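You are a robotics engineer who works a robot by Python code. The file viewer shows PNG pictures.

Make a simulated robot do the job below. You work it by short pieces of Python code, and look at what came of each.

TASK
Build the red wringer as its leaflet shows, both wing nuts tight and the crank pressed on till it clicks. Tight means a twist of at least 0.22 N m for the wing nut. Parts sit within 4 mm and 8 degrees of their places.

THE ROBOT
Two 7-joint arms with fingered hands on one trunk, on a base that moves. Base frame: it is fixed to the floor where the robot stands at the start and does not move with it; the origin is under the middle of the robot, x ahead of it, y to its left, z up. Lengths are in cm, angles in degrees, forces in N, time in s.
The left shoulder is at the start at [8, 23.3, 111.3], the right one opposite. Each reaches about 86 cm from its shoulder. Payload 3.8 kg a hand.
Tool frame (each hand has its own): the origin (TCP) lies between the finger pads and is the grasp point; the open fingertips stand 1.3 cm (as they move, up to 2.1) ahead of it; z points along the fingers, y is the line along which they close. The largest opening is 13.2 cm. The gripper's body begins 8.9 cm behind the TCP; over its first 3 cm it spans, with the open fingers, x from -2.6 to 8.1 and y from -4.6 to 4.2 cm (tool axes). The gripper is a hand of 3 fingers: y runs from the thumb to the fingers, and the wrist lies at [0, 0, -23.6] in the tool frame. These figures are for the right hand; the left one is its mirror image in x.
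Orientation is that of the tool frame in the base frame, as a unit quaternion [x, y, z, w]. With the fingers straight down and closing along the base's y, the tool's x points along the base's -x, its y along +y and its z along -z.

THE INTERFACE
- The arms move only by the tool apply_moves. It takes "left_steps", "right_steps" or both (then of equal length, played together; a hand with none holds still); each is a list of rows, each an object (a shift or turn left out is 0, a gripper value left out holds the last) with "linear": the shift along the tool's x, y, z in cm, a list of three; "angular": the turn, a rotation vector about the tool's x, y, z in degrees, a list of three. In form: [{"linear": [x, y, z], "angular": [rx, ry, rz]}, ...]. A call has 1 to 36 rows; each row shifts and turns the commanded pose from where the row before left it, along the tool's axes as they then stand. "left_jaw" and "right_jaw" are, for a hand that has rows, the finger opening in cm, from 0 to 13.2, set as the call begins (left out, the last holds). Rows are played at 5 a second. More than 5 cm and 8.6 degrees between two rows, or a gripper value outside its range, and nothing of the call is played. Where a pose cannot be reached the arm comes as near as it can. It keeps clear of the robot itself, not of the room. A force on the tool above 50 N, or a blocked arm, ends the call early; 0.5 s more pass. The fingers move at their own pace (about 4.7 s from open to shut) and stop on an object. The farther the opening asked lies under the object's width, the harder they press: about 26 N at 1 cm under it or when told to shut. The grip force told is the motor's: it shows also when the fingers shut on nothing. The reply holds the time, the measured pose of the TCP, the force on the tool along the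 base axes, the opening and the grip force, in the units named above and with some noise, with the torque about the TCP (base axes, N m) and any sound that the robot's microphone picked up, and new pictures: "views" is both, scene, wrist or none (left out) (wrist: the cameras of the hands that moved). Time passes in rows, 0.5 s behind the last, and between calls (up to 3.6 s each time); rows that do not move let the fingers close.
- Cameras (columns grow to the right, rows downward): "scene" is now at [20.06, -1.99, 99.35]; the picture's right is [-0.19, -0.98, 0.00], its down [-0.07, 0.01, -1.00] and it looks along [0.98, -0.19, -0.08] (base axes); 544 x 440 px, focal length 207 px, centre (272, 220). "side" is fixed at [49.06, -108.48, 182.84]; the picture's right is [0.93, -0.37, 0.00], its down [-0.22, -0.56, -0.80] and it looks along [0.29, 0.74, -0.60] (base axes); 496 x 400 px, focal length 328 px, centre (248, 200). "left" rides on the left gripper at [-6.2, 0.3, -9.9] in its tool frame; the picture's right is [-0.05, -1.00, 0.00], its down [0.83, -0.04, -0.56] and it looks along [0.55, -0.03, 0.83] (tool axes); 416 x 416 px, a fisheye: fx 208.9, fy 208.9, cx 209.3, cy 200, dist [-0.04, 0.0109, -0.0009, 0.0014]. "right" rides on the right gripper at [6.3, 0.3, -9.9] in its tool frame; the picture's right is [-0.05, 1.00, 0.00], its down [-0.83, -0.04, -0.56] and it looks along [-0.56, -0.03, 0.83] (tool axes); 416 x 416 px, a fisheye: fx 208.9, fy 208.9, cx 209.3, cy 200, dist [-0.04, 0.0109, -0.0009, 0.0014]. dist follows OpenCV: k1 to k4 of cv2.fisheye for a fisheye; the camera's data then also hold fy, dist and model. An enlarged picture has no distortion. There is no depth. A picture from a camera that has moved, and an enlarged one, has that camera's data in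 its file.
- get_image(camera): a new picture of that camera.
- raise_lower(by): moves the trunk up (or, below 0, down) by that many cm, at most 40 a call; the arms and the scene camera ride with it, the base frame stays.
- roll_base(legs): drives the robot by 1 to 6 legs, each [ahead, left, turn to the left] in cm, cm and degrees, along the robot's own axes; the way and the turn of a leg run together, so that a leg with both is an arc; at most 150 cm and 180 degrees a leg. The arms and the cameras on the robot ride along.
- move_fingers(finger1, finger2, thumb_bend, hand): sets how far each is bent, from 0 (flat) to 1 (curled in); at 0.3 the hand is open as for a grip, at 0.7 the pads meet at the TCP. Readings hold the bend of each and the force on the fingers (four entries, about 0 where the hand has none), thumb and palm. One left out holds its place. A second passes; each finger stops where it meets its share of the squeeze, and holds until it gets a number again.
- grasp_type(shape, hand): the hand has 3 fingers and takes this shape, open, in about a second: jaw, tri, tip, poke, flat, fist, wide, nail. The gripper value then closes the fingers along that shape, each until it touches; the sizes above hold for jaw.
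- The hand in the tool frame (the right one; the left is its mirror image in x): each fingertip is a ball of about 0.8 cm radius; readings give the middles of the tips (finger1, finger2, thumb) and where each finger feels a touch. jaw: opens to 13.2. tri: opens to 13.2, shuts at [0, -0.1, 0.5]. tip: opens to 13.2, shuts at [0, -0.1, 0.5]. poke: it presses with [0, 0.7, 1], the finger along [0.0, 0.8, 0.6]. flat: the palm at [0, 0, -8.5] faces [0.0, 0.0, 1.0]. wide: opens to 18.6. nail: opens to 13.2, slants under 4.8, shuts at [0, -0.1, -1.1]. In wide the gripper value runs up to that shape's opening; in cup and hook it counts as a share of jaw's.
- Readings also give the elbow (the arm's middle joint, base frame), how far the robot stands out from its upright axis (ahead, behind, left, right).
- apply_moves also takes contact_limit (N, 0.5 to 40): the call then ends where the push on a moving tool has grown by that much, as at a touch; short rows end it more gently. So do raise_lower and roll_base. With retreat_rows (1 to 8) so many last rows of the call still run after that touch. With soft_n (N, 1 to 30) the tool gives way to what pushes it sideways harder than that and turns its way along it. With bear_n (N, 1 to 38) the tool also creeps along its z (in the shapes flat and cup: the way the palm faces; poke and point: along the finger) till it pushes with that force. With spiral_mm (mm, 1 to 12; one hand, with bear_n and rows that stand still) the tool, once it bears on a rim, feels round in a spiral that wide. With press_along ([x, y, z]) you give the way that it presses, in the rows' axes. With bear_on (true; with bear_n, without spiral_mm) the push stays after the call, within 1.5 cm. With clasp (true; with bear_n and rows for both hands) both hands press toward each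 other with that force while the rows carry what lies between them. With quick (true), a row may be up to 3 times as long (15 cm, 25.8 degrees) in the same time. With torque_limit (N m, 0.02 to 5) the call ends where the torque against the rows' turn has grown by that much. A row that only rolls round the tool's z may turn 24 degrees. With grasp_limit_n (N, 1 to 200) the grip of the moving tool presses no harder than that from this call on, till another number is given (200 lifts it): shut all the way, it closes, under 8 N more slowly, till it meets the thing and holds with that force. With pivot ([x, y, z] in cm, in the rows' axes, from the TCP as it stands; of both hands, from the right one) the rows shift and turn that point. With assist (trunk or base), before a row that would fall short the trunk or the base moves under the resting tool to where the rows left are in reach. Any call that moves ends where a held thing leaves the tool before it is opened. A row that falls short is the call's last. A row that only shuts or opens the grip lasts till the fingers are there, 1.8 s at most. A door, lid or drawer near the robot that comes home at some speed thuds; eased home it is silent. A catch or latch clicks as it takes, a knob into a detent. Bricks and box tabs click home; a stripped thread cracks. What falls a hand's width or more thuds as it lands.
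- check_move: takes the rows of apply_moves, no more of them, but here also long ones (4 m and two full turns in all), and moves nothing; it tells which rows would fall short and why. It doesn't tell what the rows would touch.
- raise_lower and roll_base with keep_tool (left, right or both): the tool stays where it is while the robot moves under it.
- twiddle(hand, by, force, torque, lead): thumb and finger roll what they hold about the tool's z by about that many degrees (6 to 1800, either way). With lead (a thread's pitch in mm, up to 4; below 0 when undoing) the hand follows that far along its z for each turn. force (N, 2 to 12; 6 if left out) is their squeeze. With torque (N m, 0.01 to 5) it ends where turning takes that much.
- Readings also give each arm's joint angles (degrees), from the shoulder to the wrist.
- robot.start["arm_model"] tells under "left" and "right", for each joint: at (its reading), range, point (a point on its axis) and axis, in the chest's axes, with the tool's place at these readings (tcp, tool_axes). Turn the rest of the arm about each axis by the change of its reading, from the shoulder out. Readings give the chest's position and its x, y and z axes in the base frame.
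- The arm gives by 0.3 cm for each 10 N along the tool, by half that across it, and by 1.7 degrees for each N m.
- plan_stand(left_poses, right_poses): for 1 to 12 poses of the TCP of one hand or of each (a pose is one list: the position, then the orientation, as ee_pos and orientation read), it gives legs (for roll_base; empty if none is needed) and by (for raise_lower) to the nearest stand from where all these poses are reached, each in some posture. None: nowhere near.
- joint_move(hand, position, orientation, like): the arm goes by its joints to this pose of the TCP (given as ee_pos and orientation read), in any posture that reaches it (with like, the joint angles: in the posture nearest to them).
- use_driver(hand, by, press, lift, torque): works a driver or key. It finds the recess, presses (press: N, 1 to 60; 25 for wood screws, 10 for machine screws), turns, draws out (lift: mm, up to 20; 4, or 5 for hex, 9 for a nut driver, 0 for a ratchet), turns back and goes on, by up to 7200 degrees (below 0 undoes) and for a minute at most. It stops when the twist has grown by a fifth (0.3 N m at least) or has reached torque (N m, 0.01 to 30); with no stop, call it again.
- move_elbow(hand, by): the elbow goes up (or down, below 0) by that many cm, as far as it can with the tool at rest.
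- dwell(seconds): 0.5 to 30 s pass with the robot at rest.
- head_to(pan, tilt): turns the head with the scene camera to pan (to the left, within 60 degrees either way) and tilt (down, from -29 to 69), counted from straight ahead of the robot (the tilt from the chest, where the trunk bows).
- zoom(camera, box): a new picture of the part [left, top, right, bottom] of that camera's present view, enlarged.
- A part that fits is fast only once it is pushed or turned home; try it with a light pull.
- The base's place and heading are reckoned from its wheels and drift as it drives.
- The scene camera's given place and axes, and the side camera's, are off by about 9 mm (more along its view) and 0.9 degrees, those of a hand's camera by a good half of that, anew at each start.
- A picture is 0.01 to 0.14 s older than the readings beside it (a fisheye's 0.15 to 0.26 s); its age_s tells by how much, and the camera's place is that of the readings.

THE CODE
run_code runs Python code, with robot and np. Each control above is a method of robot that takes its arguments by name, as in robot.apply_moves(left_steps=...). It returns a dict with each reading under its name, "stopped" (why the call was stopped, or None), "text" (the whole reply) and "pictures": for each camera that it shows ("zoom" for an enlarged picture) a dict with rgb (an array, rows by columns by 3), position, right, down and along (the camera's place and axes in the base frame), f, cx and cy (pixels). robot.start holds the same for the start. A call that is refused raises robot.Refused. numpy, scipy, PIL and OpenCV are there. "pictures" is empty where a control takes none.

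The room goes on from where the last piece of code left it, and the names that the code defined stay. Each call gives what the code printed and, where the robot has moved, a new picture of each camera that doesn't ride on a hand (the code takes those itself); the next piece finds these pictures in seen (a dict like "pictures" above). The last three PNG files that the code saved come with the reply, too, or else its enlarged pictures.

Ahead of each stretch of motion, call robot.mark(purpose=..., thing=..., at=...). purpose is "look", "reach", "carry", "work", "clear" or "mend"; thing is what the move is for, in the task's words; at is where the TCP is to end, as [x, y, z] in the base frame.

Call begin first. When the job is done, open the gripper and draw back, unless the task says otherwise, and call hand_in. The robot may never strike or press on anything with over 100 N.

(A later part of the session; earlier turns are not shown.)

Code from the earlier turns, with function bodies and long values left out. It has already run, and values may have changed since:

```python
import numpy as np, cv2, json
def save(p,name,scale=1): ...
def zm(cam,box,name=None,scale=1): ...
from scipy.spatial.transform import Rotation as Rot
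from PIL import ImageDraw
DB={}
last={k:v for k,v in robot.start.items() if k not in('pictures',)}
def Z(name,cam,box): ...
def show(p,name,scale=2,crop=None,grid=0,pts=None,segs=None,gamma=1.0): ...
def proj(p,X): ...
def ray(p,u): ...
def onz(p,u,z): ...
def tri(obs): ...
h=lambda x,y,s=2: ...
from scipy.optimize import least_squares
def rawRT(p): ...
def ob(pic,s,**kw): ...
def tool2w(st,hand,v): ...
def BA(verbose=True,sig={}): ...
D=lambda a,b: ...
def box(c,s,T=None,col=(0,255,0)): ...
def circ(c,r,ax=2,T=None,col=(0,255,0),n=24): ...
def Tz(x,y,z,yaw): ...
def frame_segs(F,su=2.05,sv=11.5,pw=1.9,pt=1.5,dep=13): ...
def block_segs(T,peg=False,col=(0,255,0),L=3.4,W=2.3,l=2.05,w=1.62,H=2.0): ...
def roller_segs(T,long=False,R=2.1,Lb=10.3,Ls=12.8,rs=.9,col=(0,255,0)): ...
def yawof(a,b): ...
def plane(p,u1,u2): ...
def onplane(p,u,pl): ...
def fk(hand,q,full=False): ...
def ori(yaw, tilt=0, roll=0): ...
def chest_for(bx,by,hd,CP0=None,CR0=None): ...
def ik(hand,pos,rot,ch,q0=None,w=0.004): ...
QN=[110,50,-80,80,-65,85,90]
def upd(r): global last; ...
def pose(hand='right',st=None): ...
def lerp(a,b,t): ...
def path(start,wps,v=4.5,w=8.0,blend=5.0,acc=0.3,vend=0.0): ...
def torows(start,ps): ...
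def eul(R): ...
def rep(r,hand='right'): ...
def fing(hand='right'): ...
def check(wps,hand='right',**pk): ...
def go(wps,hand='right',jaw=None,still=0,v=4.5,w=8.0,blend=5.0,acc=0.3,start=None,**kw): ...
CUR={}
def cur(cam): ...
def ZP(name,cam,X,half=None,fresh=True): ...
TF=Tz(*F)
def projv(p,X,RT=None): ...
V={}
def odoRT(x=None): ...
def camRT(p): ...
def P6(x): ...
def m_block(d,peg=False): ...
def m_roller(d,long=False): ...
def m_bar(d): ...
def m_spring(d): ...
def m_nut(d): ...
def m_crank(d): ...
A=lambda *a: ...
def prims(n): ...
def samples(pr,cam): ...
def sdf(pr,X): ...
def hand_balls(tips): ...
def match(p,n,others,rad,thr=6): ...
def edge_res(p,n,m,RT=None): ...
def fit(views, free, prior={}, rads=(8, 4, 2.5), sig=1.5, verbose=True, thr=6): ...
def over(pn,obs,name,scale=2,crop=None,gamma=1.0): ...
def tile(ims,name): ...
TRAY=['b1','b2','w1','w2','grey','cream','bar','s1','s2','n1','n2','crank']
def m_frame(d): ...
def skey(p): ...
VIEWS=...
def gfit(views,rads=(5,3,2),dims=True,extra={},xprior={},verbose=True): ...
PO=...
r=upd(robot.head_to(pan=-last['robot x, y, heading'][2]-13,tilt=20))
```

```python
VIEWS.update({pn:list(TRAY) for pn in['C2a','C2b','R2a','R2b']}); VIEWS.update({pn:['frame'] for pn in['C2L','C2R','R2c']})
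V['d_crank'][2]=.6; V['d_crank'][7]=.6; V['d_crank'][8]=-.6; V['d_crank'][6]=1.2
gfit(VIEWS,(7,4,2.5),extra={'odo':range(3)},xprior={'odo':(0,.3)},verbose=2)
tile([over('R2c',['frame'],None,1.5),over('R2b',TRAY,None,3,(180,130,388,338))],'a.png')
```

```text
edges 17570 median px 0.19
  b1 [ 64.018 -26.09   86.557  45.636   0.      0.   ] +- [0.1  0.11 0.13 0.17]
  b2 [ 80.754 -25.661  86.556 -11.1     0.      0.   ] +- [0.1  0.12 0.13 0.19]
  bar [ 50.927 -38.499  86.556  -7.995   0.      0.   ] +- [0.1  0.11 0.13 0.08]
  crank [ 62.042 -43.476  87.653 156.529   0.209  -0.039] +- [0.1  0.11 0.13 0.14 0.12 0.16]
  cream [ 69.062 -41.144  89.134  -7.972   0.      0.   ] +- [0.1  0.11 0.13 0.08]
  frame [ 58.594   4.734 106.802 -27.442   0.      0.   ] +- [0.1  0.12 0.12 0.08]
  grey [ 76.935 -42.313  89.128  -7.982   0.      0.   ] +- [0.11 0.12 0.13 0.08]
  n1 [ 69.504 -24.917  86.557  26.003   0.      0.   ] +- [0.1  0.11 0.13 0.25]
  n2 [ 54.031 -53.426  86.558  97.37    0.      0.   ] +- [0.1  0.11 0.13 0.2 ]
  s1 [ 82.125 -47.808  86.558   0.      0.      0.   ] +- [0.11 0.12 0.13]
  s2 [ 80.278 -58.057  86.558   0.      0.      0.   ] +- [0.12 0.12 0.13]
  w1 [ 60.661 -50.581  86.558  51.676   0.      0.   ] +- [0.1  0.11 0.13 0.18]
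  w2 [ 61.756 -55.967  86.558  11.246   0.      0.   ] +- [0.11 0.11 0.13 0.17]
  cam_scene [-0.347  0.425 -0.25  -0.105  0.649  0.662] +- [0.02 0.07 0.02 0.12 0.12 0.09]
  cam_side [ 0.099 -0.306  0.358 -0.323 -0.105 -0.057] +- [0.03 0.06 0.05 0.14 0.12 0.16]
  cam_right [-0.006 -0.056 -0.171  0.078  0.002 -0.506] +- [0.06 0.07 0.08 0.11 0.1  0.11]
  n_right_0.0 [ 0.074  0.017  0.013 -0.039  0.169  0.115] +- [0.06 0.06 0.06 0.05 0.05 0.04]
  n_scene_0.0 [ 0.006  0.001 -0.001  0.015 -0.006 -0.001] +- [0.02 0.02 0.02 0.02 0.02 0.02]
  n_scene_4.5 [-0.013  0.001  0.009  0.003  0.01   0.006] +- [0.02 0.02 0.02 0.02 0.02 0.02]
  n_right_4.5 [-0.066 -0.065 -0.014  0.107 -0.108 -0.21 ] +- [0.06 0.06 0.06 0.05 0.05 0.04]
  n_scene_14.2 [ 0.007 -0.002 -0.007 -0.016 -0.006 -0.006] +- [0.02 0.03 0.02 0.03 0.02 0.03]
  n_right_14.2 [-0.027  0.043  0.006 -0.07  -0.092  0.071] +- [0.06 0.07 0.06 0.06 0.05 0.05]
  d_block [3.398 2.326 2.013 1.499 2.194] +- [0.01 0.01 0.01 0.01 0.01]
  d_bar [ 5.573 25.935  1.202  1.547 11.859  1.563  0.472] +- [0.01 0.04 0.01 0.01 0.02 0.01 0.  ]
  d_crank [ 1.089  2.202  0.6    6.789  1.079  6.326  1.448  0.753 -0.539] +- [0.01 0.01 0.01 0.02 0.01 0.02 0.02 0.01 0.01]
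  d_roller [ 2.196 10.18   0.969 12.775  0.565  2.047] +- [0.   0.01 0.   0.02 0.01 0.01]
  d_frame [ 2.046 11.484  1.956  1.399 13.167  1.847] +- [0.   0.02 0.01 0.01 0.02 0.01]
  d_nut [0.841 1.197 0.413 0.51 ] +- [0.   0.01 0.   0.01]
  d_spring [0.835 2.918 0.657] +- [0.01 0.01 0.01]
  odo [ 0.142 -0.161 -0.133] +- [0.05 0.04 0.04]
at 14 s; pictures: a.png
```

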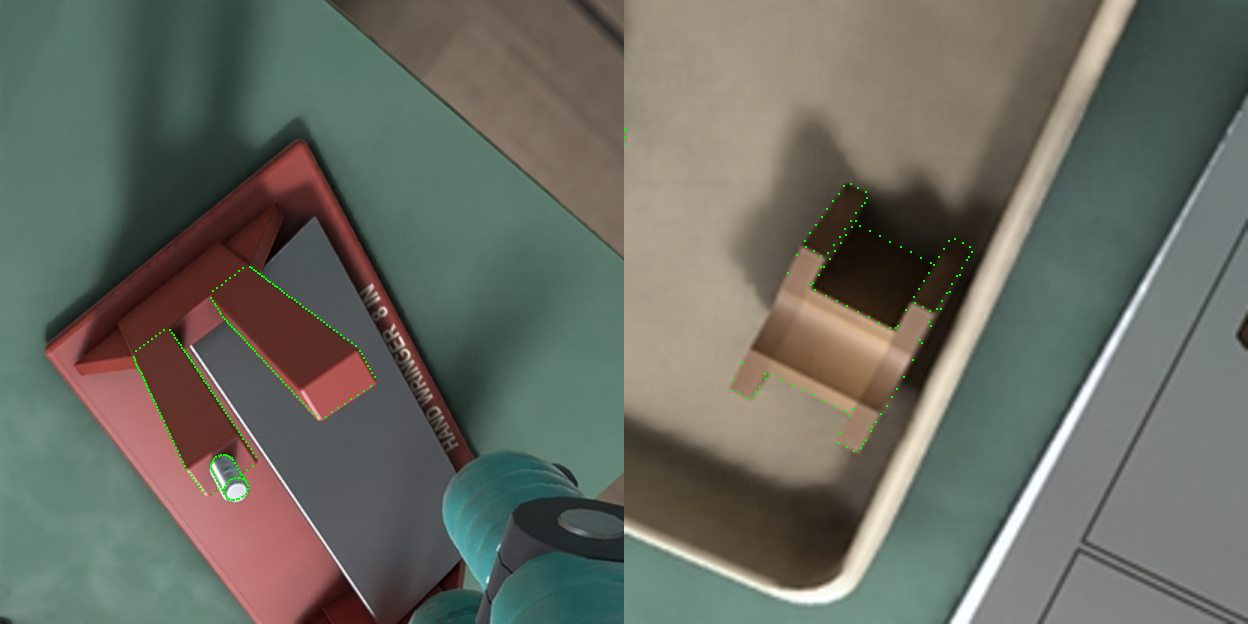

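```python
def chest(): 
    U,_,Vt=np.linalg.svd(np.array(last['chest axes']).T); return np.array(last['chest position']),U@Vt
def wfk(q,hand='right'):
    ch=chest(); p,R,pts=fk(hand,q,True); return ch[0]+ch[1]@p,Rot.from_matrix(ch[1]@R),[ch[0]+ch[1]@x for x in pts]
def family(pos,rot,q0,steps=(-60,-45,-30,-15,0,15,30),hand='right'):
    q,e,el=ik(hand,pos,rot,chest(),q0)
    for d in steps:
        def f(x):
            p,R,_=wfk(x,hand); return np.concatenate([p-pos,20*(rot.inv()*R).as_rotvec(),[.1*(x[2]-q[2]+d)]])
        s=least_squares(f,q); print(np.round(s.x).astype(int),np.round(wfk(s.x,hand)[2][3]),round(s.cost,3))
family(A(63.8,15.2,96),ori(153,37),QN[:6]+[0],(-45,-30,-15,0,15)); print()
def grip_pose(T6,local,R,tipz=0.9):
    Ro,to=P6(T6); return to+Ro@np.array(local,float)-R.apply([0,0,tipz]),R
G1=grip_pose(V['b1'],[0.1,0,1.68],ori(V['b1'][3],37))
PG1=(G1[0]-G1[1].apply([0,0,2])+[0,0,3],G1[1]); print(PG1[0])
family(PG1[0],PG1[1],[70,115,-90,125,-90,15,90],(-90,-60,-30,0,15))
check([PG1])
```

```text
[ 84  31 -47  47 -77 101  -3] [ 57. -14. 112.] 0.0
[ 89  34 -62  47 -64  96  -5] [ 57. -14. 115.] 0.0
[ 94  36 -77  47 -51  90  -9] [ 57. -14. 117.] 0.0
[100  37 -92  47 -38  86 -13] [ 57. -14. 120.] 0.0
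[ 105   36 -107   47  -24   83  -18] [ 57. -13. 122.] 0.0

[ 62.868 -27.266  93.553]
[-23 154 -34 127 -87 -35 113] [ 45. -32. 140.] 10.216
[-23 156 -36 128 -87 -38 114] [ 45. -31. 140.] 1.32
[  13  134  -50  130 -117   -9  130] [ 38. -44. 137.] 0.0
[ 53 128 -80 131 -67  10  72] [ 35. -50. 133.] 0.0
[ 71 128 -95 131 -79  15  80] [ 33. -51. 131.] 0.0
10 rows: every row is in reach
right fingertips at the last pose, as now bent (base frame): [[57.2, -22.6, 92.4], [58.5, -21.3, 93.9], [68.5, -32.4, 93.2]]
at 14 s; pictures: scene, side
```

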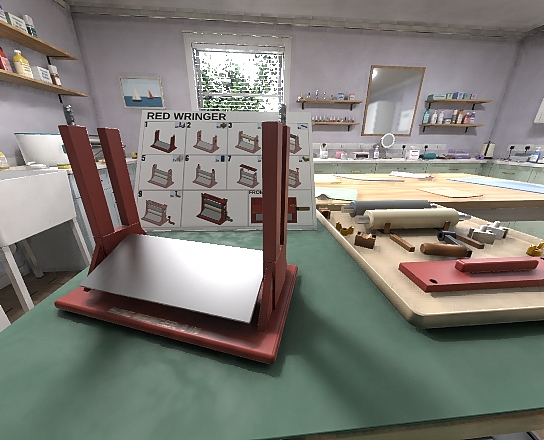

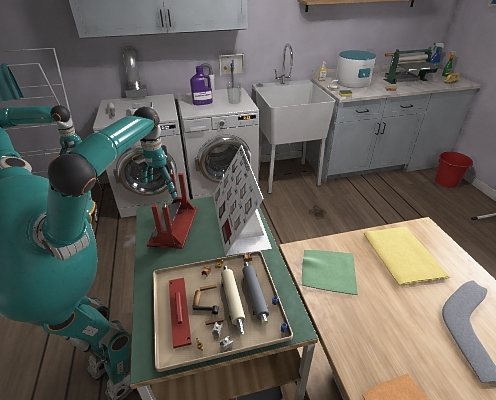

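```python
def mark(purpose,thing,at): robot.mark(purpose=purpose,thing=thing,at=[round(float(x),2) for x in at])
mark('reach','brown bearing block',G1[0])
r=go([((59.5,-24,110),ori(37,15),8),PG1],jaw=4.4,v=3.2,w=6); fing(); print(last['right_elbow'])
ZP('R3a','right',V['b1'][:3]+[0,0,1],60);ZP('R3b','right',[76,-28,88],50,False)
tile([over('R3a',TRAY,None,1.2),over('R3b',TRAY,None,1.2),show(CUR['right'],None,1.2)],'a.png')
ZP('tmp','side',pose()[0]+[-3,-3,4]); show(DB['tmp'],'b.png',1.5,pts=list(tool2w(last,'right',last['right_fingertips'])))
```

```text
t=17.4 stop=None pos=[ 62.89 -27.51  93.37] ytr=[45.4 36.9  0.1] F=[0.3, 0.4, -0.5] T=[-0.03, -0.01, -0.02] w=4.36 gf=0.0 q=[ -13   53   38  128 -105   80   81]
   > right joints allow a turn about the tool's z of: [100.0, -260.0]
   > stops so far: 1
   tips [[1.2, 2.97, 0.47], [-1.19, 3.05, 0.48], [-0.03, -3.13, 0.36]] bend [0.57, 0.57, 0.57] ff [0.0, 0.0, 0.1, 0.1, 0.0, 0.0]
[29.35, -51.05, 99.75]
at 17 s; pictures: scene, side, a.png, b.png
```

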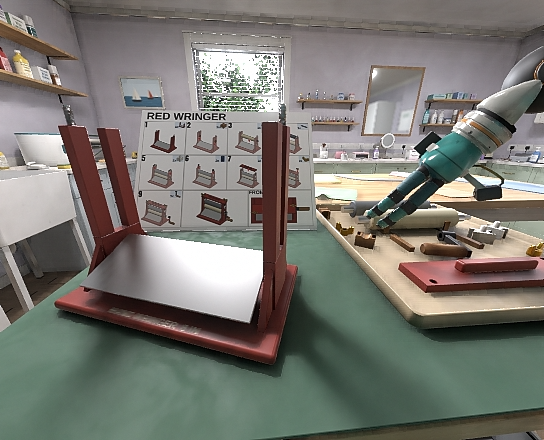

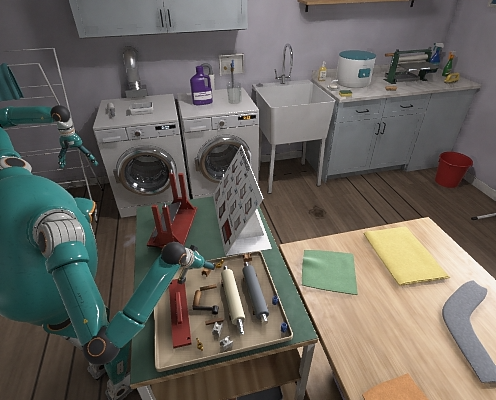

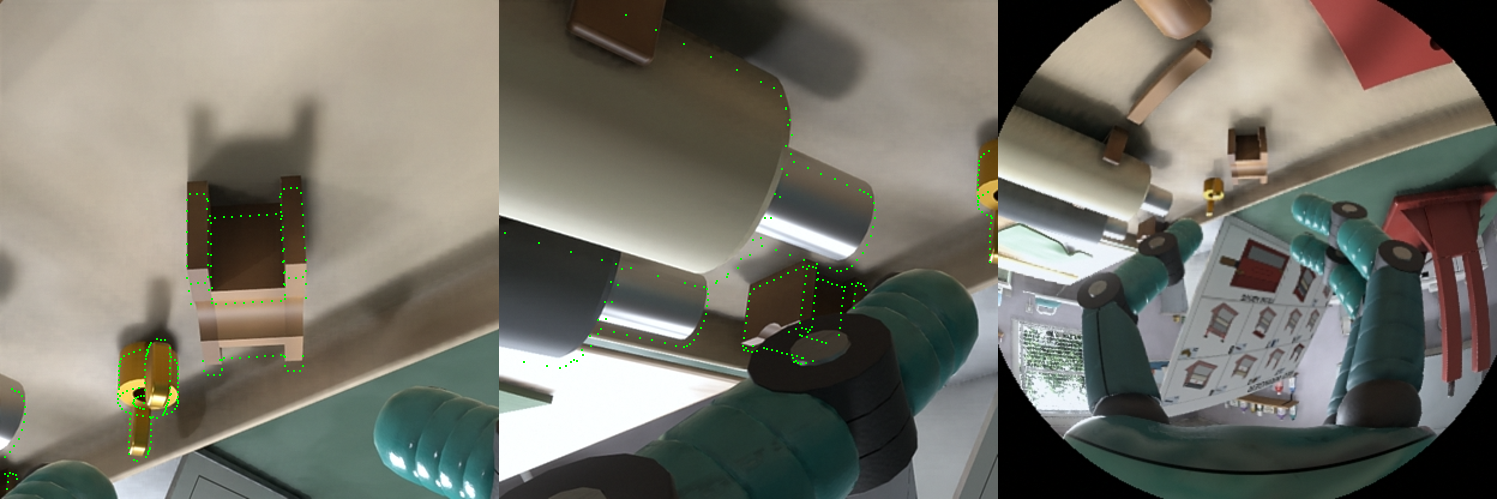

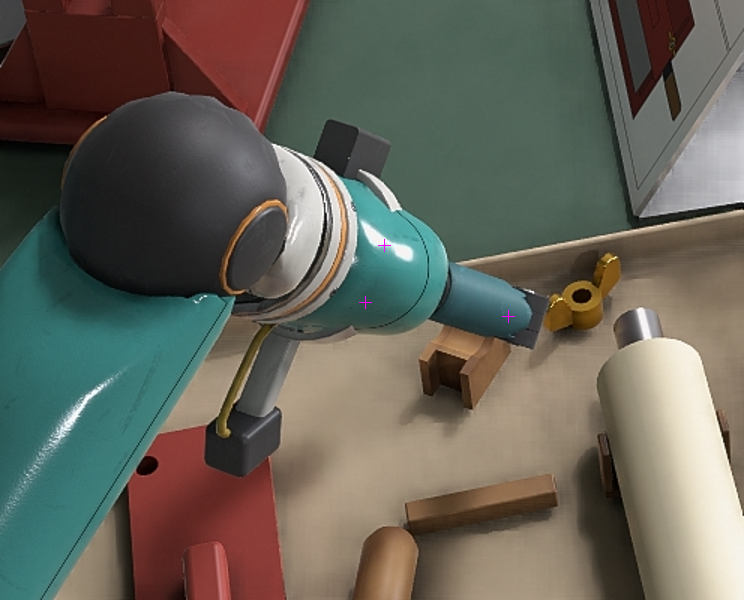

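```python
r=robot.get_image(camera='right'); print(r['text'][:300]); print(r.keys())
print(DB['R3a']['position'],DB['R3a']['along'],r['pictures']['right']['position'],r['pictures']['right']['along'])
old=DB['R3a']; ZP('R3a','right',V['b1'][:3]+[0,0,1],60); print(np.abs(old['rgb'].astype(int)-DB['R3a']['rgb']).mean(), old['cx'],DB['R3a']['cx'],old['cy'],DB['R3a']['cy'])
a=cv2.cvtColor(old['rgb'],cv2.COLOR_RGB2GRAY).astype(np.float32);b=cv2.cvtColor(DB['R3a']['rgb'],cv2.COLOR_RGB2GRAY).astype(np.float32);print(cv2.phaseCorrelate(a,b))
for n in['RA','R1a','R2a','R3a']:
    p=DB[n]; R,t=rawRT(p); tp,tR=pose('right',p['state']); print(tR.inv().apply(t-tp),tR.inv().apply(R[:,2]),tR.inv().apply(R[:,0]))
ZP('R3f','right',pose()[0],110); ZP('C3f','scene',pose()[0]+[0,0,1])
def tipcirc(pn,hand='right',scale=1.5,r=.8):
    p=DB[pn]; im=show(p,None,scale); d=ImageDraw.Draw(im); R,t=camRT(p)
    for c in tool2w(p['state'],hand,p['state'][hand+'_fingertips']):
        v=c-t;D=np.linalg.norm(v);v/=D;a=np.cross(v,[0,0,1]);a/=np.linalg.norm(a);b=np.cross(v,a);an=np.linspace(0,6.283,30)
        u=projv(p,c-v*r*r/D+r*np.sqrt(1-r*r/D/D)*(np.outer(np.cos(an),a)+np.outer(np.sin(an),b)))*scale; d.line([tuple(x) for x in u],fill=(255,0,255))
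    return im
tile([tipcirc('R3f'),tipcirc('C3f')],'a.png')
```

```text
taken
dict_keys(['stopped', 'text', 'taken', 'pictures'])
[ 55.02 -35.    97.56] [ 0.682  0.653 -0.33 ] [ 55.02 -35.    97.56] [ 0.682  0.653 -0.33 ]
9.104095398791912 208.9 208.9 435.8 435.8
((0.004404310489775298, -0.01800816183052234), 0.9609147074781819)
[ 6.42   0.328 -9.708] [-0.556 -0.027  0.831] [-0.05   0.999 -0.001]
[ 6.27   0.098 -9.88 ] [-0.555 -0.026  0.832] [-0.049  0.999 -0.001]
[ 6.246  0.219 -9.798] [-0.553 -0.029  0.832] [-0.052  0.999  0.   ]
[ 6.16   0.356 -9.875] [-0.555 -0.028  0.831] [-0.052  0.999 -0.001]
at 17 s; pictures: a.png
```

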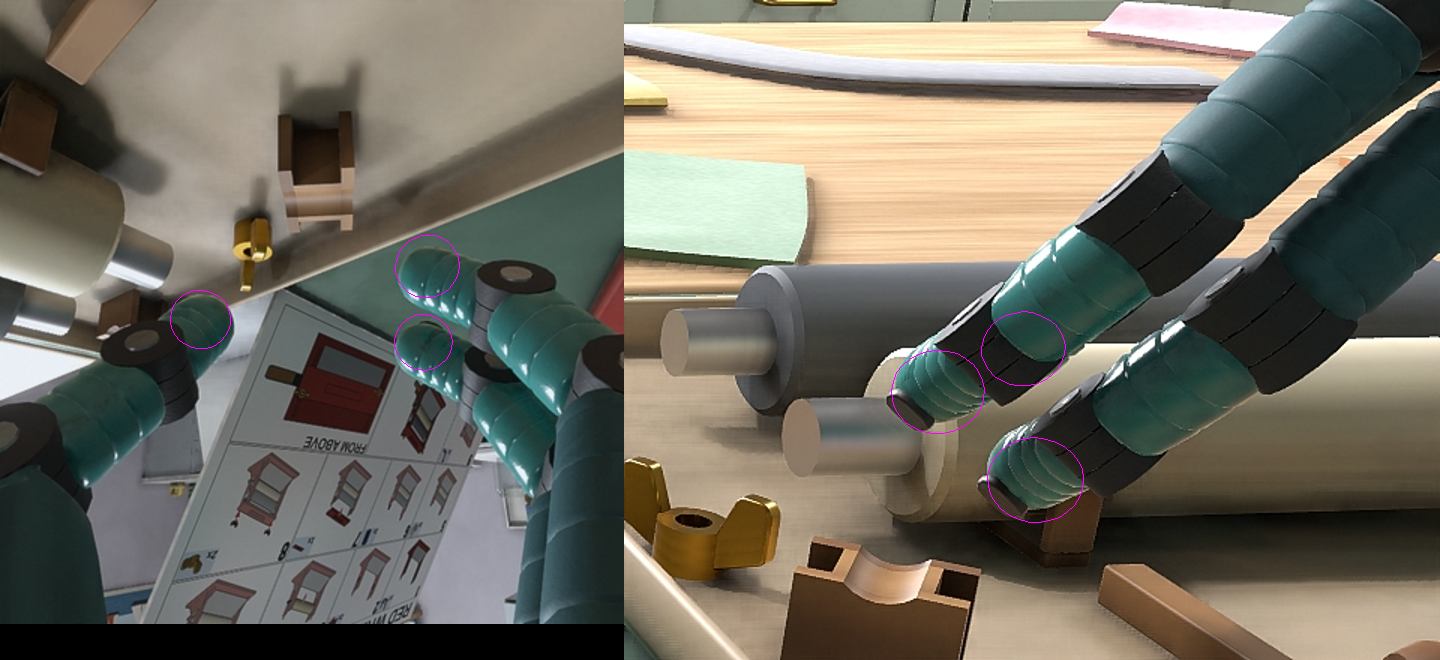

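```python
tips=tool2w(last,'right',last['right_fingertips'])
ZP('t1','right',(tips[0]+tips[1])/2,40);ZP('t2','right',tips[2],35,False)
def unit(v): v=np.array(v,float); return v/np.linalg.norm(v)
_al=unit([-.5548,-.0277,.8315]); _ri=unit([-.051,.9987,-.0008]); _ri=unit(_ri-_al*(_ri@_al)); MR=np.array([_ri,np.cross(_al,_ri),_al]).T; MT=A(6.28,.28,-9.87)
def mount():
    c=V['cam_right']; return MR@Rot.from_rotvec(np.radians(c[:3])).as_matrix(), MT+MR@c[3:]
def tipcirc2(pn,scale=1.5,r=.75):
    p=DB[pn]; im=show(p,None,scale,gamma=.7); d=ImageDraw.Draw(im); R,t=mount()
    for c in np.array(p['state']['right_fingertips']):
        v=c-t;D=np.linalg.norm(v);v/=D;a=unit(np.cross(v,[0,1,0]));b=np.cross(v,a);an=np.linspace(0,6.283,30)
        u=projv(p,c-v*r*r/D+r*np.sqrt(1-r*r/D/D)*(np.outer(np.cos(an),a)+np.outer(np.sin(an),b)),(R,t))*scale; d.line([tuple(x) for x in u],fill=(255,0,255))
    return im
tile([tipcirc2('t2'),tipcirc2('t1')],'a.png'); print(DB['t1']['f'],DB['t2']['f'])
def relocate(views,rads=(12,6,3),s=[.15,.15,.15,.15,.15,.15],verbose=2):
    ks={skey(DB[p]) for p in views}-{None}
    for k in ks: V.setdefault(k,np.zeros(6))
    return fit(views,{k:range(6) for k in ks},{k:(0,s) for k in ks},rads,verbose=verbose)
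ZP('R3c','right',[53.3,-5.2,100],45,False)
_=relocate({'R3a':['b1','n1','cream'],'R3b':['cream','grey','n1'],'R3c':['frame']})
```

```text
978.7 1116.1
edges 598 median px 0.2
  n_right_17.4 [ 0.264 -0.049 -0.161  0.039  0.321  0.066] +- [0.06 0.03 0.02 0.01 0.02 0.01]
at 17 s; pictures: a.png
```

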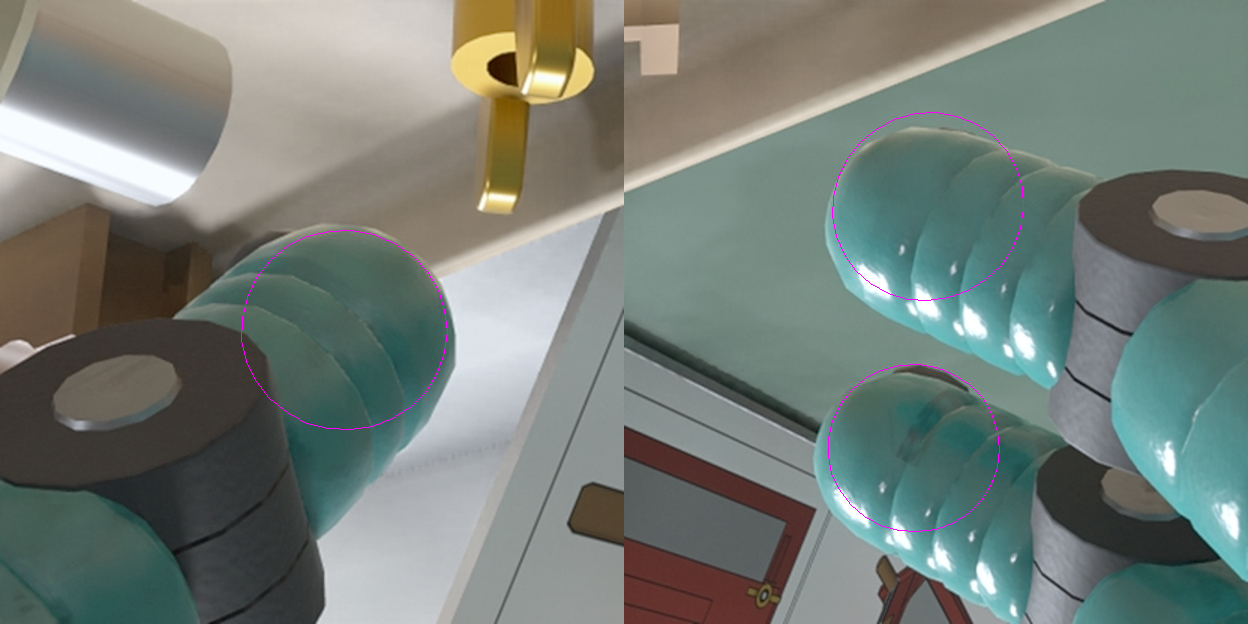

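```python
def vis_pose(pn):
    R,t=camRT(DB[pn]); Rm,tm=mount(); Rt=R@Rm.T; return t-Rt@tm,Rot.from_matrix(Rt)
VIEWS.update({'R3a':['b1','n1','cream'],'R3b':['cream','grey','n1'],'R3c':['frame']})
gfit(VIEWS,(3,2.5),extra={'odo':range(3)},xprior={'odo':(0,.3)},verbose=0)
for k in V:
    if k.startswith(('cam_r','n_r','frame','b1','odo','d_frame')): print(k,V[k])
for n in['RA','R1a','R2a','R3a']:
    vp=vis_pose(n); rp=pose('right',DB[n]['state']); print(n,vp[0],eul(vp[1]),'vis-read',vp[0]-rp[0])
print(PG1[0], wfk(last['right_joint angles'])[0])
tile([tipcirc2('t2',1),tipcirc2('t1',1),tipcirc('C3f',scale=1)],'a.png')
```

```text
cam_right [ 0.05  -0.083 -0.21   0.074  0.031 -0.341]
odo [ 0.083 -0.164 -0.143]
d_frame [ 2.049 11.502  1.96   1.399 13.183  1.851]
frame [ 58.68    4.772 106.626 -27.454   0.      0.   ]
b1 [ 64.107 -26.1    86.349  45.59    0.      0.   ]
n_right_0.0 [ 0.032  0.043  0.055 -0.037  0.146  0.122]
n_right_4.5 [-0.113 -0.035  0.026  0.104 -0.129 -0.211]
n_right_14.2 [-0.07   0.016  0.018 -0.042 -0.149  0.082]
n_right_17.4 [ 0.145 -0.036 -0.105 -0.028  0.106  0.003]
RA [ 33.01  -29.25  114.071] [-0.243 -0.079 -0.034] vis-read [ 0.1   -0.08  -0.179]
R1a [ 32.908 -29.165 121.207] [-0.191  0.105 -0.226] vis-read [-0.142 -0.155  0.127]
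R2a [ 54.443 -14.434 121.025] [25.823 -0.049 -0.157] vis-read [ 0.003 -0.124 -0.225]
R3a [ 62.951 -27.4    93.524] [45.393 36.843  0.053] vis-read [0.061 0.11  0.154]
[ 62.868 -27.266  93.553] [ 62.962 -27.471  93.395]
at 17 s; pictures: a.png
```

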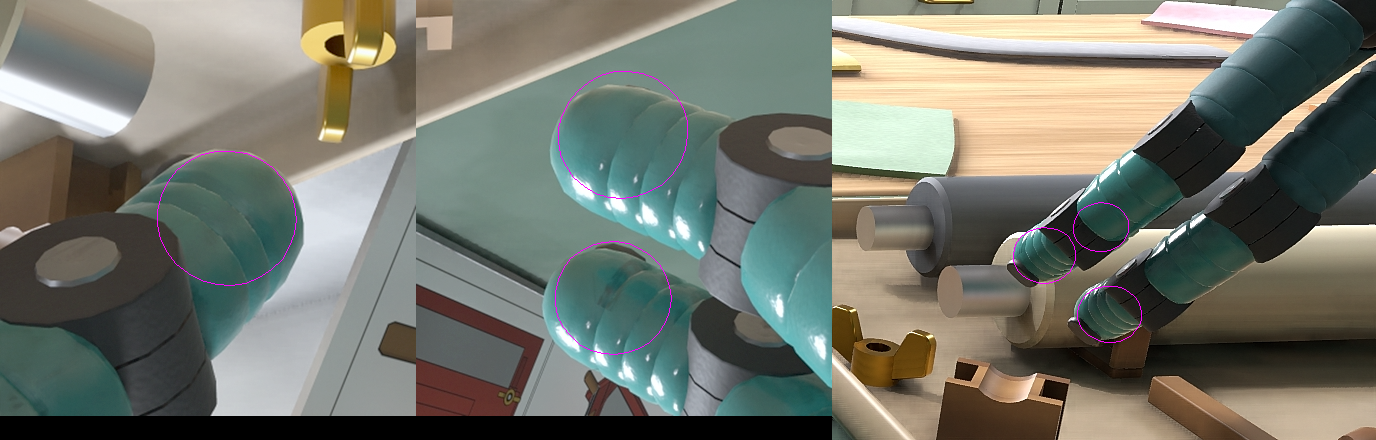

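```python
FZ=V['b1'][2]
G1=grip_pose(V['b1'],[0.05,0.05,1.78],ori(V['b1'][3],37),.47)
r=go([(G1[0]+[0,0,1.5],G1[1],1),G1],start=vis_pose('R3a'),jaw=3.3,v=1.5,contact_limit=4); fing(); print(G1[0])
ZP('R4a','right',V['b1'][:3]+[0,0,1],70);ZP('R4b','right',[72,-28,88],50,False);ZP('R4c','right',[53.3,-5.2,100],45,False);ZP('C4','scene',V['b1'][:3]+[0,0,2])
_=relocate({'R4a':['b1','n1','cream'],'R4b':['cream','grey','n1'],'R4c':['frame']})
vp=vis_pose('R4a');print(vp[0],eul(vp[1]))
tile([over('R4a',['b1','n1'],None,1.5),show(DB['C4'],None,2.5,(150,80,420,330),gamma=.7)],'a.png')
```

```text
t=20.0 stop=None pos=[ 63.99 -26.07  88.53] ytr=[45.8 37.3 -0.1] F=[-0.4, -0.2, -0.2] T=[-0.02, 0.0, 0.03] w=3.49 gf=0.1 q=[ -12   49   30  125 -112   75   78]
   > right joints allow a turn about the tool's z of: [120.0, -270.0]
   > stops so far: 1
   tips [[1.18, 2.47, 0.42], [-1.18, 2.51, 0.52], [0.01, -2.67, 0.38]] bend [0.6, 0.6, 0.59] ff [0.1, 0.0, 0.0, 0.0, 0.0, 0.0]
[ 63.908 -26.231  88.505]
edges 311 median px 0.18
  n_right_20.0 [-0.067 -0.055 -0.037 -0.075 -0.103  0.036] +- [0.06 0.06 0.03 0.02 0.02 0.02]
[ 63.943 -26.137  88.497] [45.637 37.214 -0.049]
at 20 s; pictures: scene, side, a.png
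```

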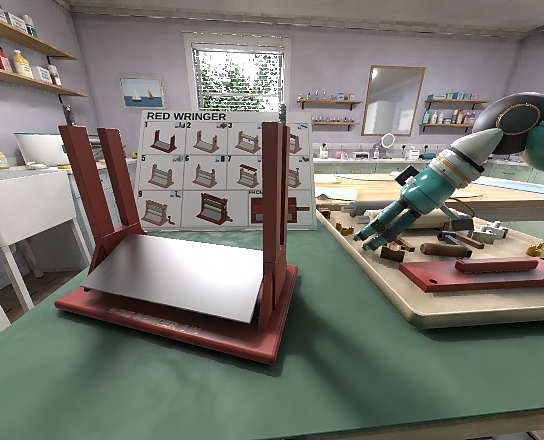

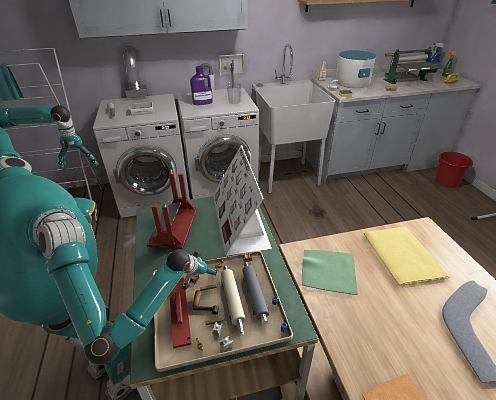

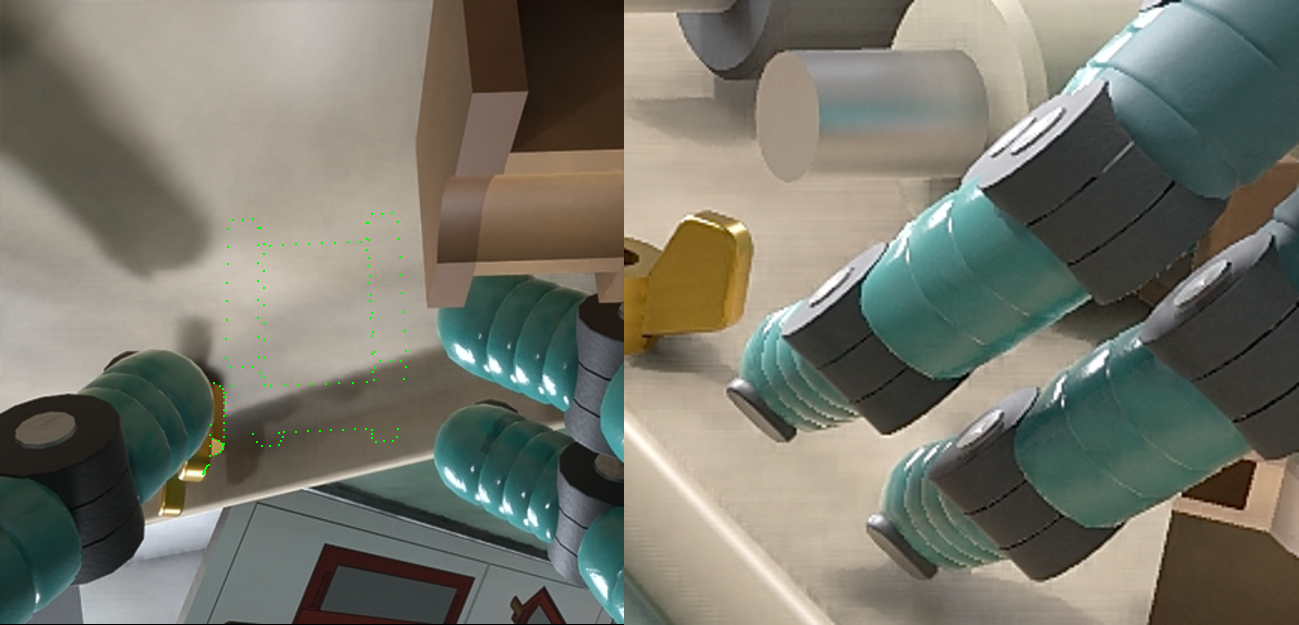

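```python
print(r['text'][-900:])
ZP('C4b','scene',V['b1'][:3]+[-3,-3,2],60);ZP('S4','side',V['b1'][:3]+[-3,-3,2])
tile([show(CUR['right'],None,1.5),over('C4b',TRAY,None,1.4)],'a.png'); over('S4',TRAY,'b.png',1.5)
print(torows(vis_pose('R3a'),path(vis_pose('R3a'),[(G1[0]+[0,0,1.5],G1[1],1),G1],1.5)))
```

```text
7, 132.6, -64.8, 92.8, 5.3]
left_elbow: [-3.38, 50.32, 127.87]
right_ee_pos: [63.99, -26.07, 88.53]
right_orientation: [-0.369, 0.873, 0.124, 0.295]
right_force: [-0.4, -0.2, -0.2]
right_torque: [-0.02, 0.0, 0.03]
right_grip_width: 3.49
right_grip_force: 0.1
right_shape: jaw
right_bend: [0.6, 0.6, 0.59]
right_finger forces: [0.1, 0.0, 0.0, 0.0, 0.0, 0.0]
right_fingertips: [[1.18, 2.47, 0.42], [-1.18, 2.51, 0.52], [0.01, -2.67, 0.38]]
right_joint angles: [-11.7, 49.4, 30.0, 124.9, -112.3, 74.9, 78.0]
right_elbow: [28.91, -49.67, 98.0]
right joints allow a turn about the tool's z of: [120.0, -270.0]
trunk travel left (down, up): [-46.7, 1.5]
robot x, y, heading: [12.13, -2.9, 25.6]
stands out: [38.9, 28.0, 61.7, 57.0]
chest position: [11.79, -2.76, 117.08]
chest axes: [[0.8831, 0.4283, -0.1917], [-0.4364, 0.8998, 0.0], [0.1725, 0.0837, 0.9814]]
head pan, tilt: [-38.5, 19.9]
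stops so far: 1
[{'linear': [0.1047, 0.0157, 0.4293], 'angular': [-0.0088, -0.0181, -0.0218]}, {'linear': [0.2096, 0.0314, 0.8586], 'angular': [-0.0175, -0.0362, -0.0437]}, {'linear': [0.3151, 0.047, 1.2877], 'angular': [-0.0263, -0.0543, -0.0655]}, {'linear': [0.4292, 0.0366, 1.2511], 'angular': [-0.0206, -0.0426, -0.0514]}, {'linear': [0.4878, 0.0047, 0.7357], 'angular': [-0.0027, -0.0055, -0.0067]}, {'linear': [0.2661, 0.0, 0.3531], 'angular': [-0.0, 0.0, 0.0]}]
at 20 s; pictures: a.png, b.png
```

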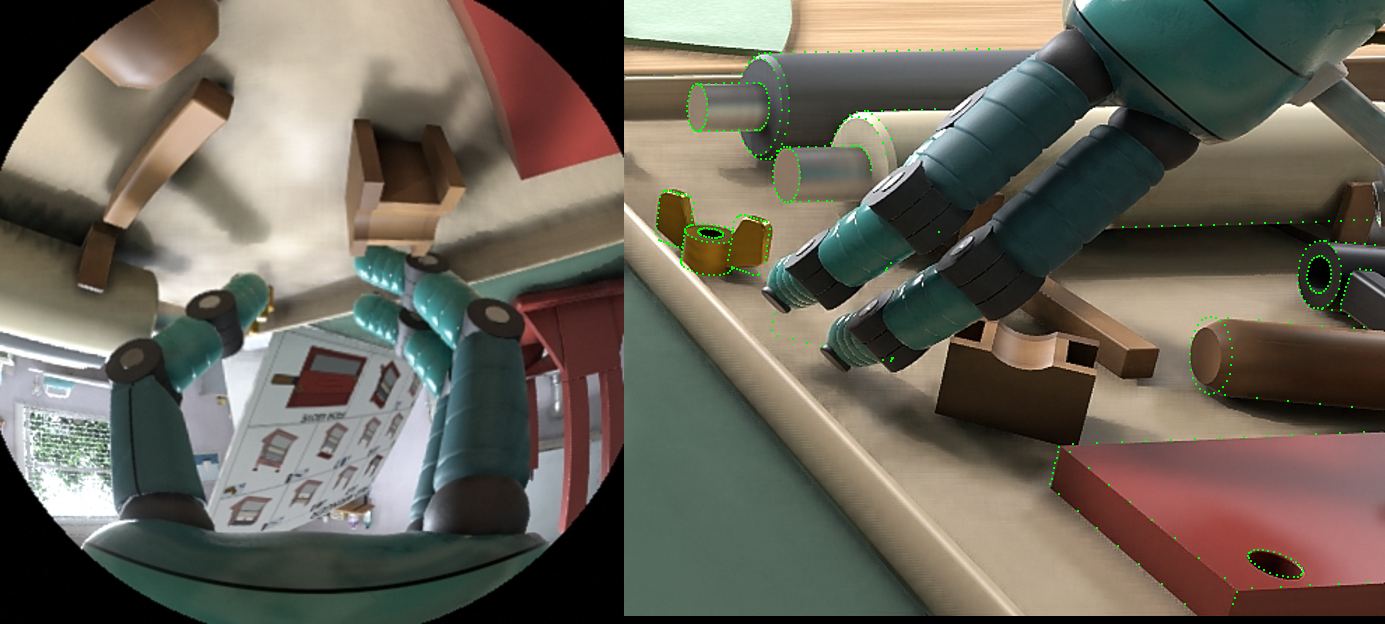

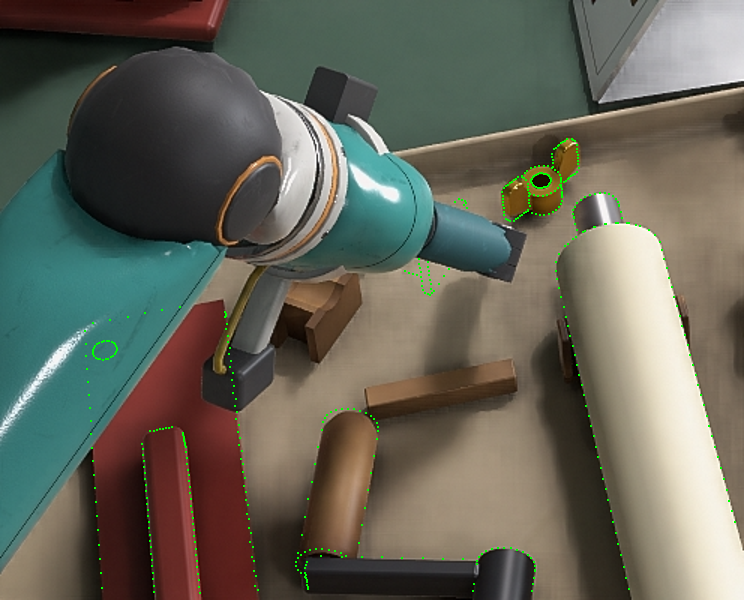

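```python
def retire(n,tag):
    V[n+'@'+tag]=V[n].copy()
    for k in VIEWS: VIEWS[k]=[n+'@'+tag if o==n else o for o in VIEWS[k]]
retire('b1','0')
p=DB['C4b']; c=[onz(p,((x-624)/1.4,y/1.4),FZ+2.2) for x,y in[(949,340),(1096,367),(1098,340)]]
V['b1'][:2]=((c[0]+c[2])/2)[:2]; d=c[0]-c[1]; V['b1'][3]=np.degrees(np.arctan2(d[1],d[0])); print(V['b1'])
ZP('R4d','right',V['b1'][:3]+[0,0,1],70)
_=fit({'R4d':['b1'],'C4b':['b1','-bar']},{'b1':[0,1,3]},rads=(15,8,4,2.5))
tile([over('R4d',['b1'],None,1.2),over('C4b',['b1'],None,2,(150,150,400,400))],'a.png')
G1=grip_pose(V['b1'],[0.05,0.05,1.72],ori(V['b1'][3],37),.47)
s=vis_pose('R4a'); WP=[(s[0]+[0,0,3.6],s[1],1.5),(G1[0]+[0,0,3.6],G1[1],1.5),G1]
check(WP); print(G1[0], G1[0]+G1[1].apply([8.1,0,-8.9]),G1[0]+G1[1].apply([11,0,-12.5]))
```

```text
[ 58.958 -27.765  86.349  51.586   0.      0.   ]
edges 171 median px 0.24
  b1 [ 58.932 -27.786  86.349  44.318   0.      0.   ] +- [0.   0.01 0.15]
5 rows: every row is in reach
right fingertips at the last pose, as now bent (base frame): [[56.4, -26.6, 87.3], [57.8, -25.3, 88.7], [60.6, -29.6, 88.1]]
[ 58.731 -27.913  88.445] [ 50.27  -36.174  90.678] [ 47.063 -39.306  91.808]
at 20 s; pictures: scene, side, a.png
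```

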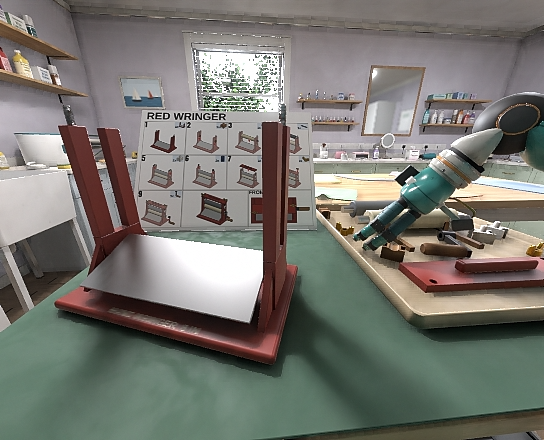

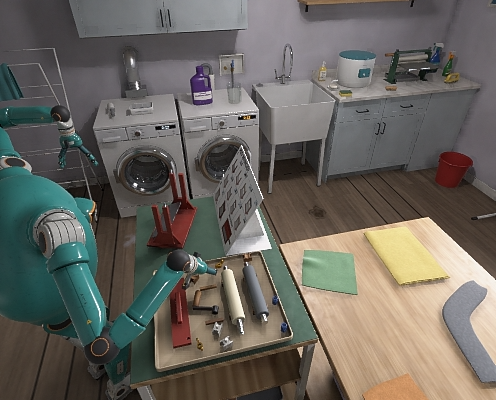

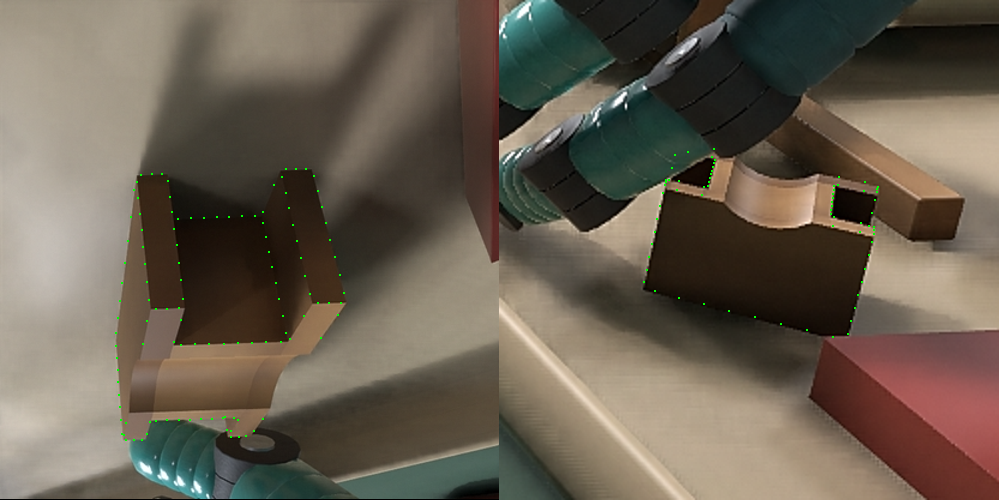

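```python
def fishray(p,u):
    q=cv2.fisheye.undistortPoints(np.array([[u]],float),np.array([[p['f'],0,p['cx']],[0,p['f'],p['cy']],[0,0,1]]),np.array(p['dist']))[0,0]; return unit([q[0],q[1],1])
def toolpt(p,u,x):
    R,t=mount(); d=R@(fishray(p,u) if p.get('model')=='fisheye' else A((u[0]-p['cx'])/p['f'],(u[1]-p['cy'])/p['f'],1)); return t+d*(x-t[0])/d[0]
print(toolpt(DB['R3f'],h(516,272,1.5),2.0),toolpt(DB['R3f'],h(146,345,1.5),.85))
p=CUR['right']
print(toolpt(p,h(428,258,1.5),2.0),toolpt(p,h(494,313,1.5),2.15),toolpt(p,h(209,304,1.5),.85),toolpt(p,h(132,354,1.5),1.0),toolpt(p,h(490,510,1.5),2.2))
def links(tips):
    B=[]
    for i,t in enumerate(np.array(tips,float)):
        sg=-1 if i==2 else 1; y=sg*t[1]; a=np.radians(np.interp(y,[0,2.5,3,7.4],[62,48,45,0])); b=np.radians(np.interp(y,[0,2.5,3,7.4],[35,22,19,-20]))
        j=t+2.0*A(0,sg*np.sin(a),-np.cos(a)); m=j+3.0*A(0,sg*np.sin(b),-np.cos(b)); B.append([t,j,m,A(t[0],sg*3.4,-9.)])
    return np.array(B)
print(links(last['right_fingertips']))
```

```text
[ 2.     4.283 -1.423] [ 0.85  -3.747 -1.923]
[ 2.     3.895 -1.268] [ 2.15   4.657 -4.635] [ 0.85  -3.503 -1.768] [ 1.    -5.27  -4.483] [ 2.2    2.608 -9.251]
[[[ 1.18   2.47   0.42 ]
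  [ 1.18   3.96  -0.914]
  [ 1.18   5.092 -3.692]
  [ 1.18   3.4   -9.   ]]

 [[-1.18   2.51   0.52 ]
  [-1.18   3.995 -0.82 ]
  [-1.18   5.116 -3.603]
  [-1.18   3.4   -9.   ]]

 [[ 0.01  -2.67   0.38 ]
  [ 0.01  -4.132 -0.985]
  [ 0.01  -5.206 -3.786]
  [ 0.01  -3.4   -9.   ]]]
at 20 s; pictures: none, as the robot has not moved
```

```python
def links(tips):
    B=[]
    for i,t in enumerate(np.array(tips,float)):
        sg=-1 if i==2 else 1; y=sg*t[1]
        a=np.radians(np.interp(y,[0,2.5,3,7.4],[60,40,35,0] if i<2 else [40,22,16,0])); b=np.radians(np.interp(y,[0,2.5,7.4],[25,13,-20] if i<2 else [45,33,-20]))
        j=t+2.2*A(0,sg*np.sin(a),-np.cos(a)); m=j+3.35*A(0,sg*np.sin(b),-np.cos(b)); B.append([t,j,m,A(t[0],sg*2.8,-9.3)])
    return np.array(B)
def hand_balls(tips):
    B=[]
    for t,j,m,b in links(tips):
        for a_,b_,r in((t,j,.95),(j,m,1.15),(m,b,1.3)): B+=[(*(a_+(b_-a_)*s),r) for s in np.linspace(0,1,7)]
    return np.array(B)
G1=grip_pose(V['b1'],[0.05,0.05,1.76],ori(V['b1'][3],37),.47)
mark('mend','brown bearing block',G1[0])
r=go([(s[0]+[0,0,3.4],s[1],1.5),(G1[0]+[0,0,3.4],G1[1],1.2),G1],start=s,v=1.6,acc=.35)
ZP('R5a','right',V['b1'][:3]+[0,0,1],70);ZP('R5b','right',[70,-32,88],60,False);ZP('R5c','right',[53.3,-5.2,100],45,False);ZP('C5','scene',V['b1'][:3]+[0,0,2])
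_=relocate({'R5a':['b1','n1','cream'],'R5b':['cream','grey','n1','-b1'],'R5c':['frame']})
vp=vis_pose('R5a');print(vp[0],eul(vp[1]),G1[0])
tile([over('R5a',['b1','n1'],None,1.2),show(DB['C5'],None,2,(150,80,420,330),gamma=.7)],'a.png')
```

```text
t=22.1 stop=None pos=[ 58.74 -27.87  88.77] ytr=[44.4 37.4 -0.1] F=[2.4, 0.7, 6.3] T=[0.07, 0.15, -0.02] w=3.48 gf=0.1 q=[ -21   44   37  133 -112   75   77]
   > right_touch: [[1.73, 3.31, 0.04], -, -]
   > right joints allow a turn about the tool's z of: [110.0, -270.0]
   > stops so far: 1
edges 268 median px 0.15
  n_right_22.1 [ 0.055  0.233 -0.172 -0.039 -0.097  0.168] +- [0.07 0.04 0.03 0.01 0.02 0.02]
[ 58.729 -27.806  88.577] [44.539 37.346 -0.181] [ 58.731 -27.913  88.485]
at 22 s; pictures: scene, side, a.png
```

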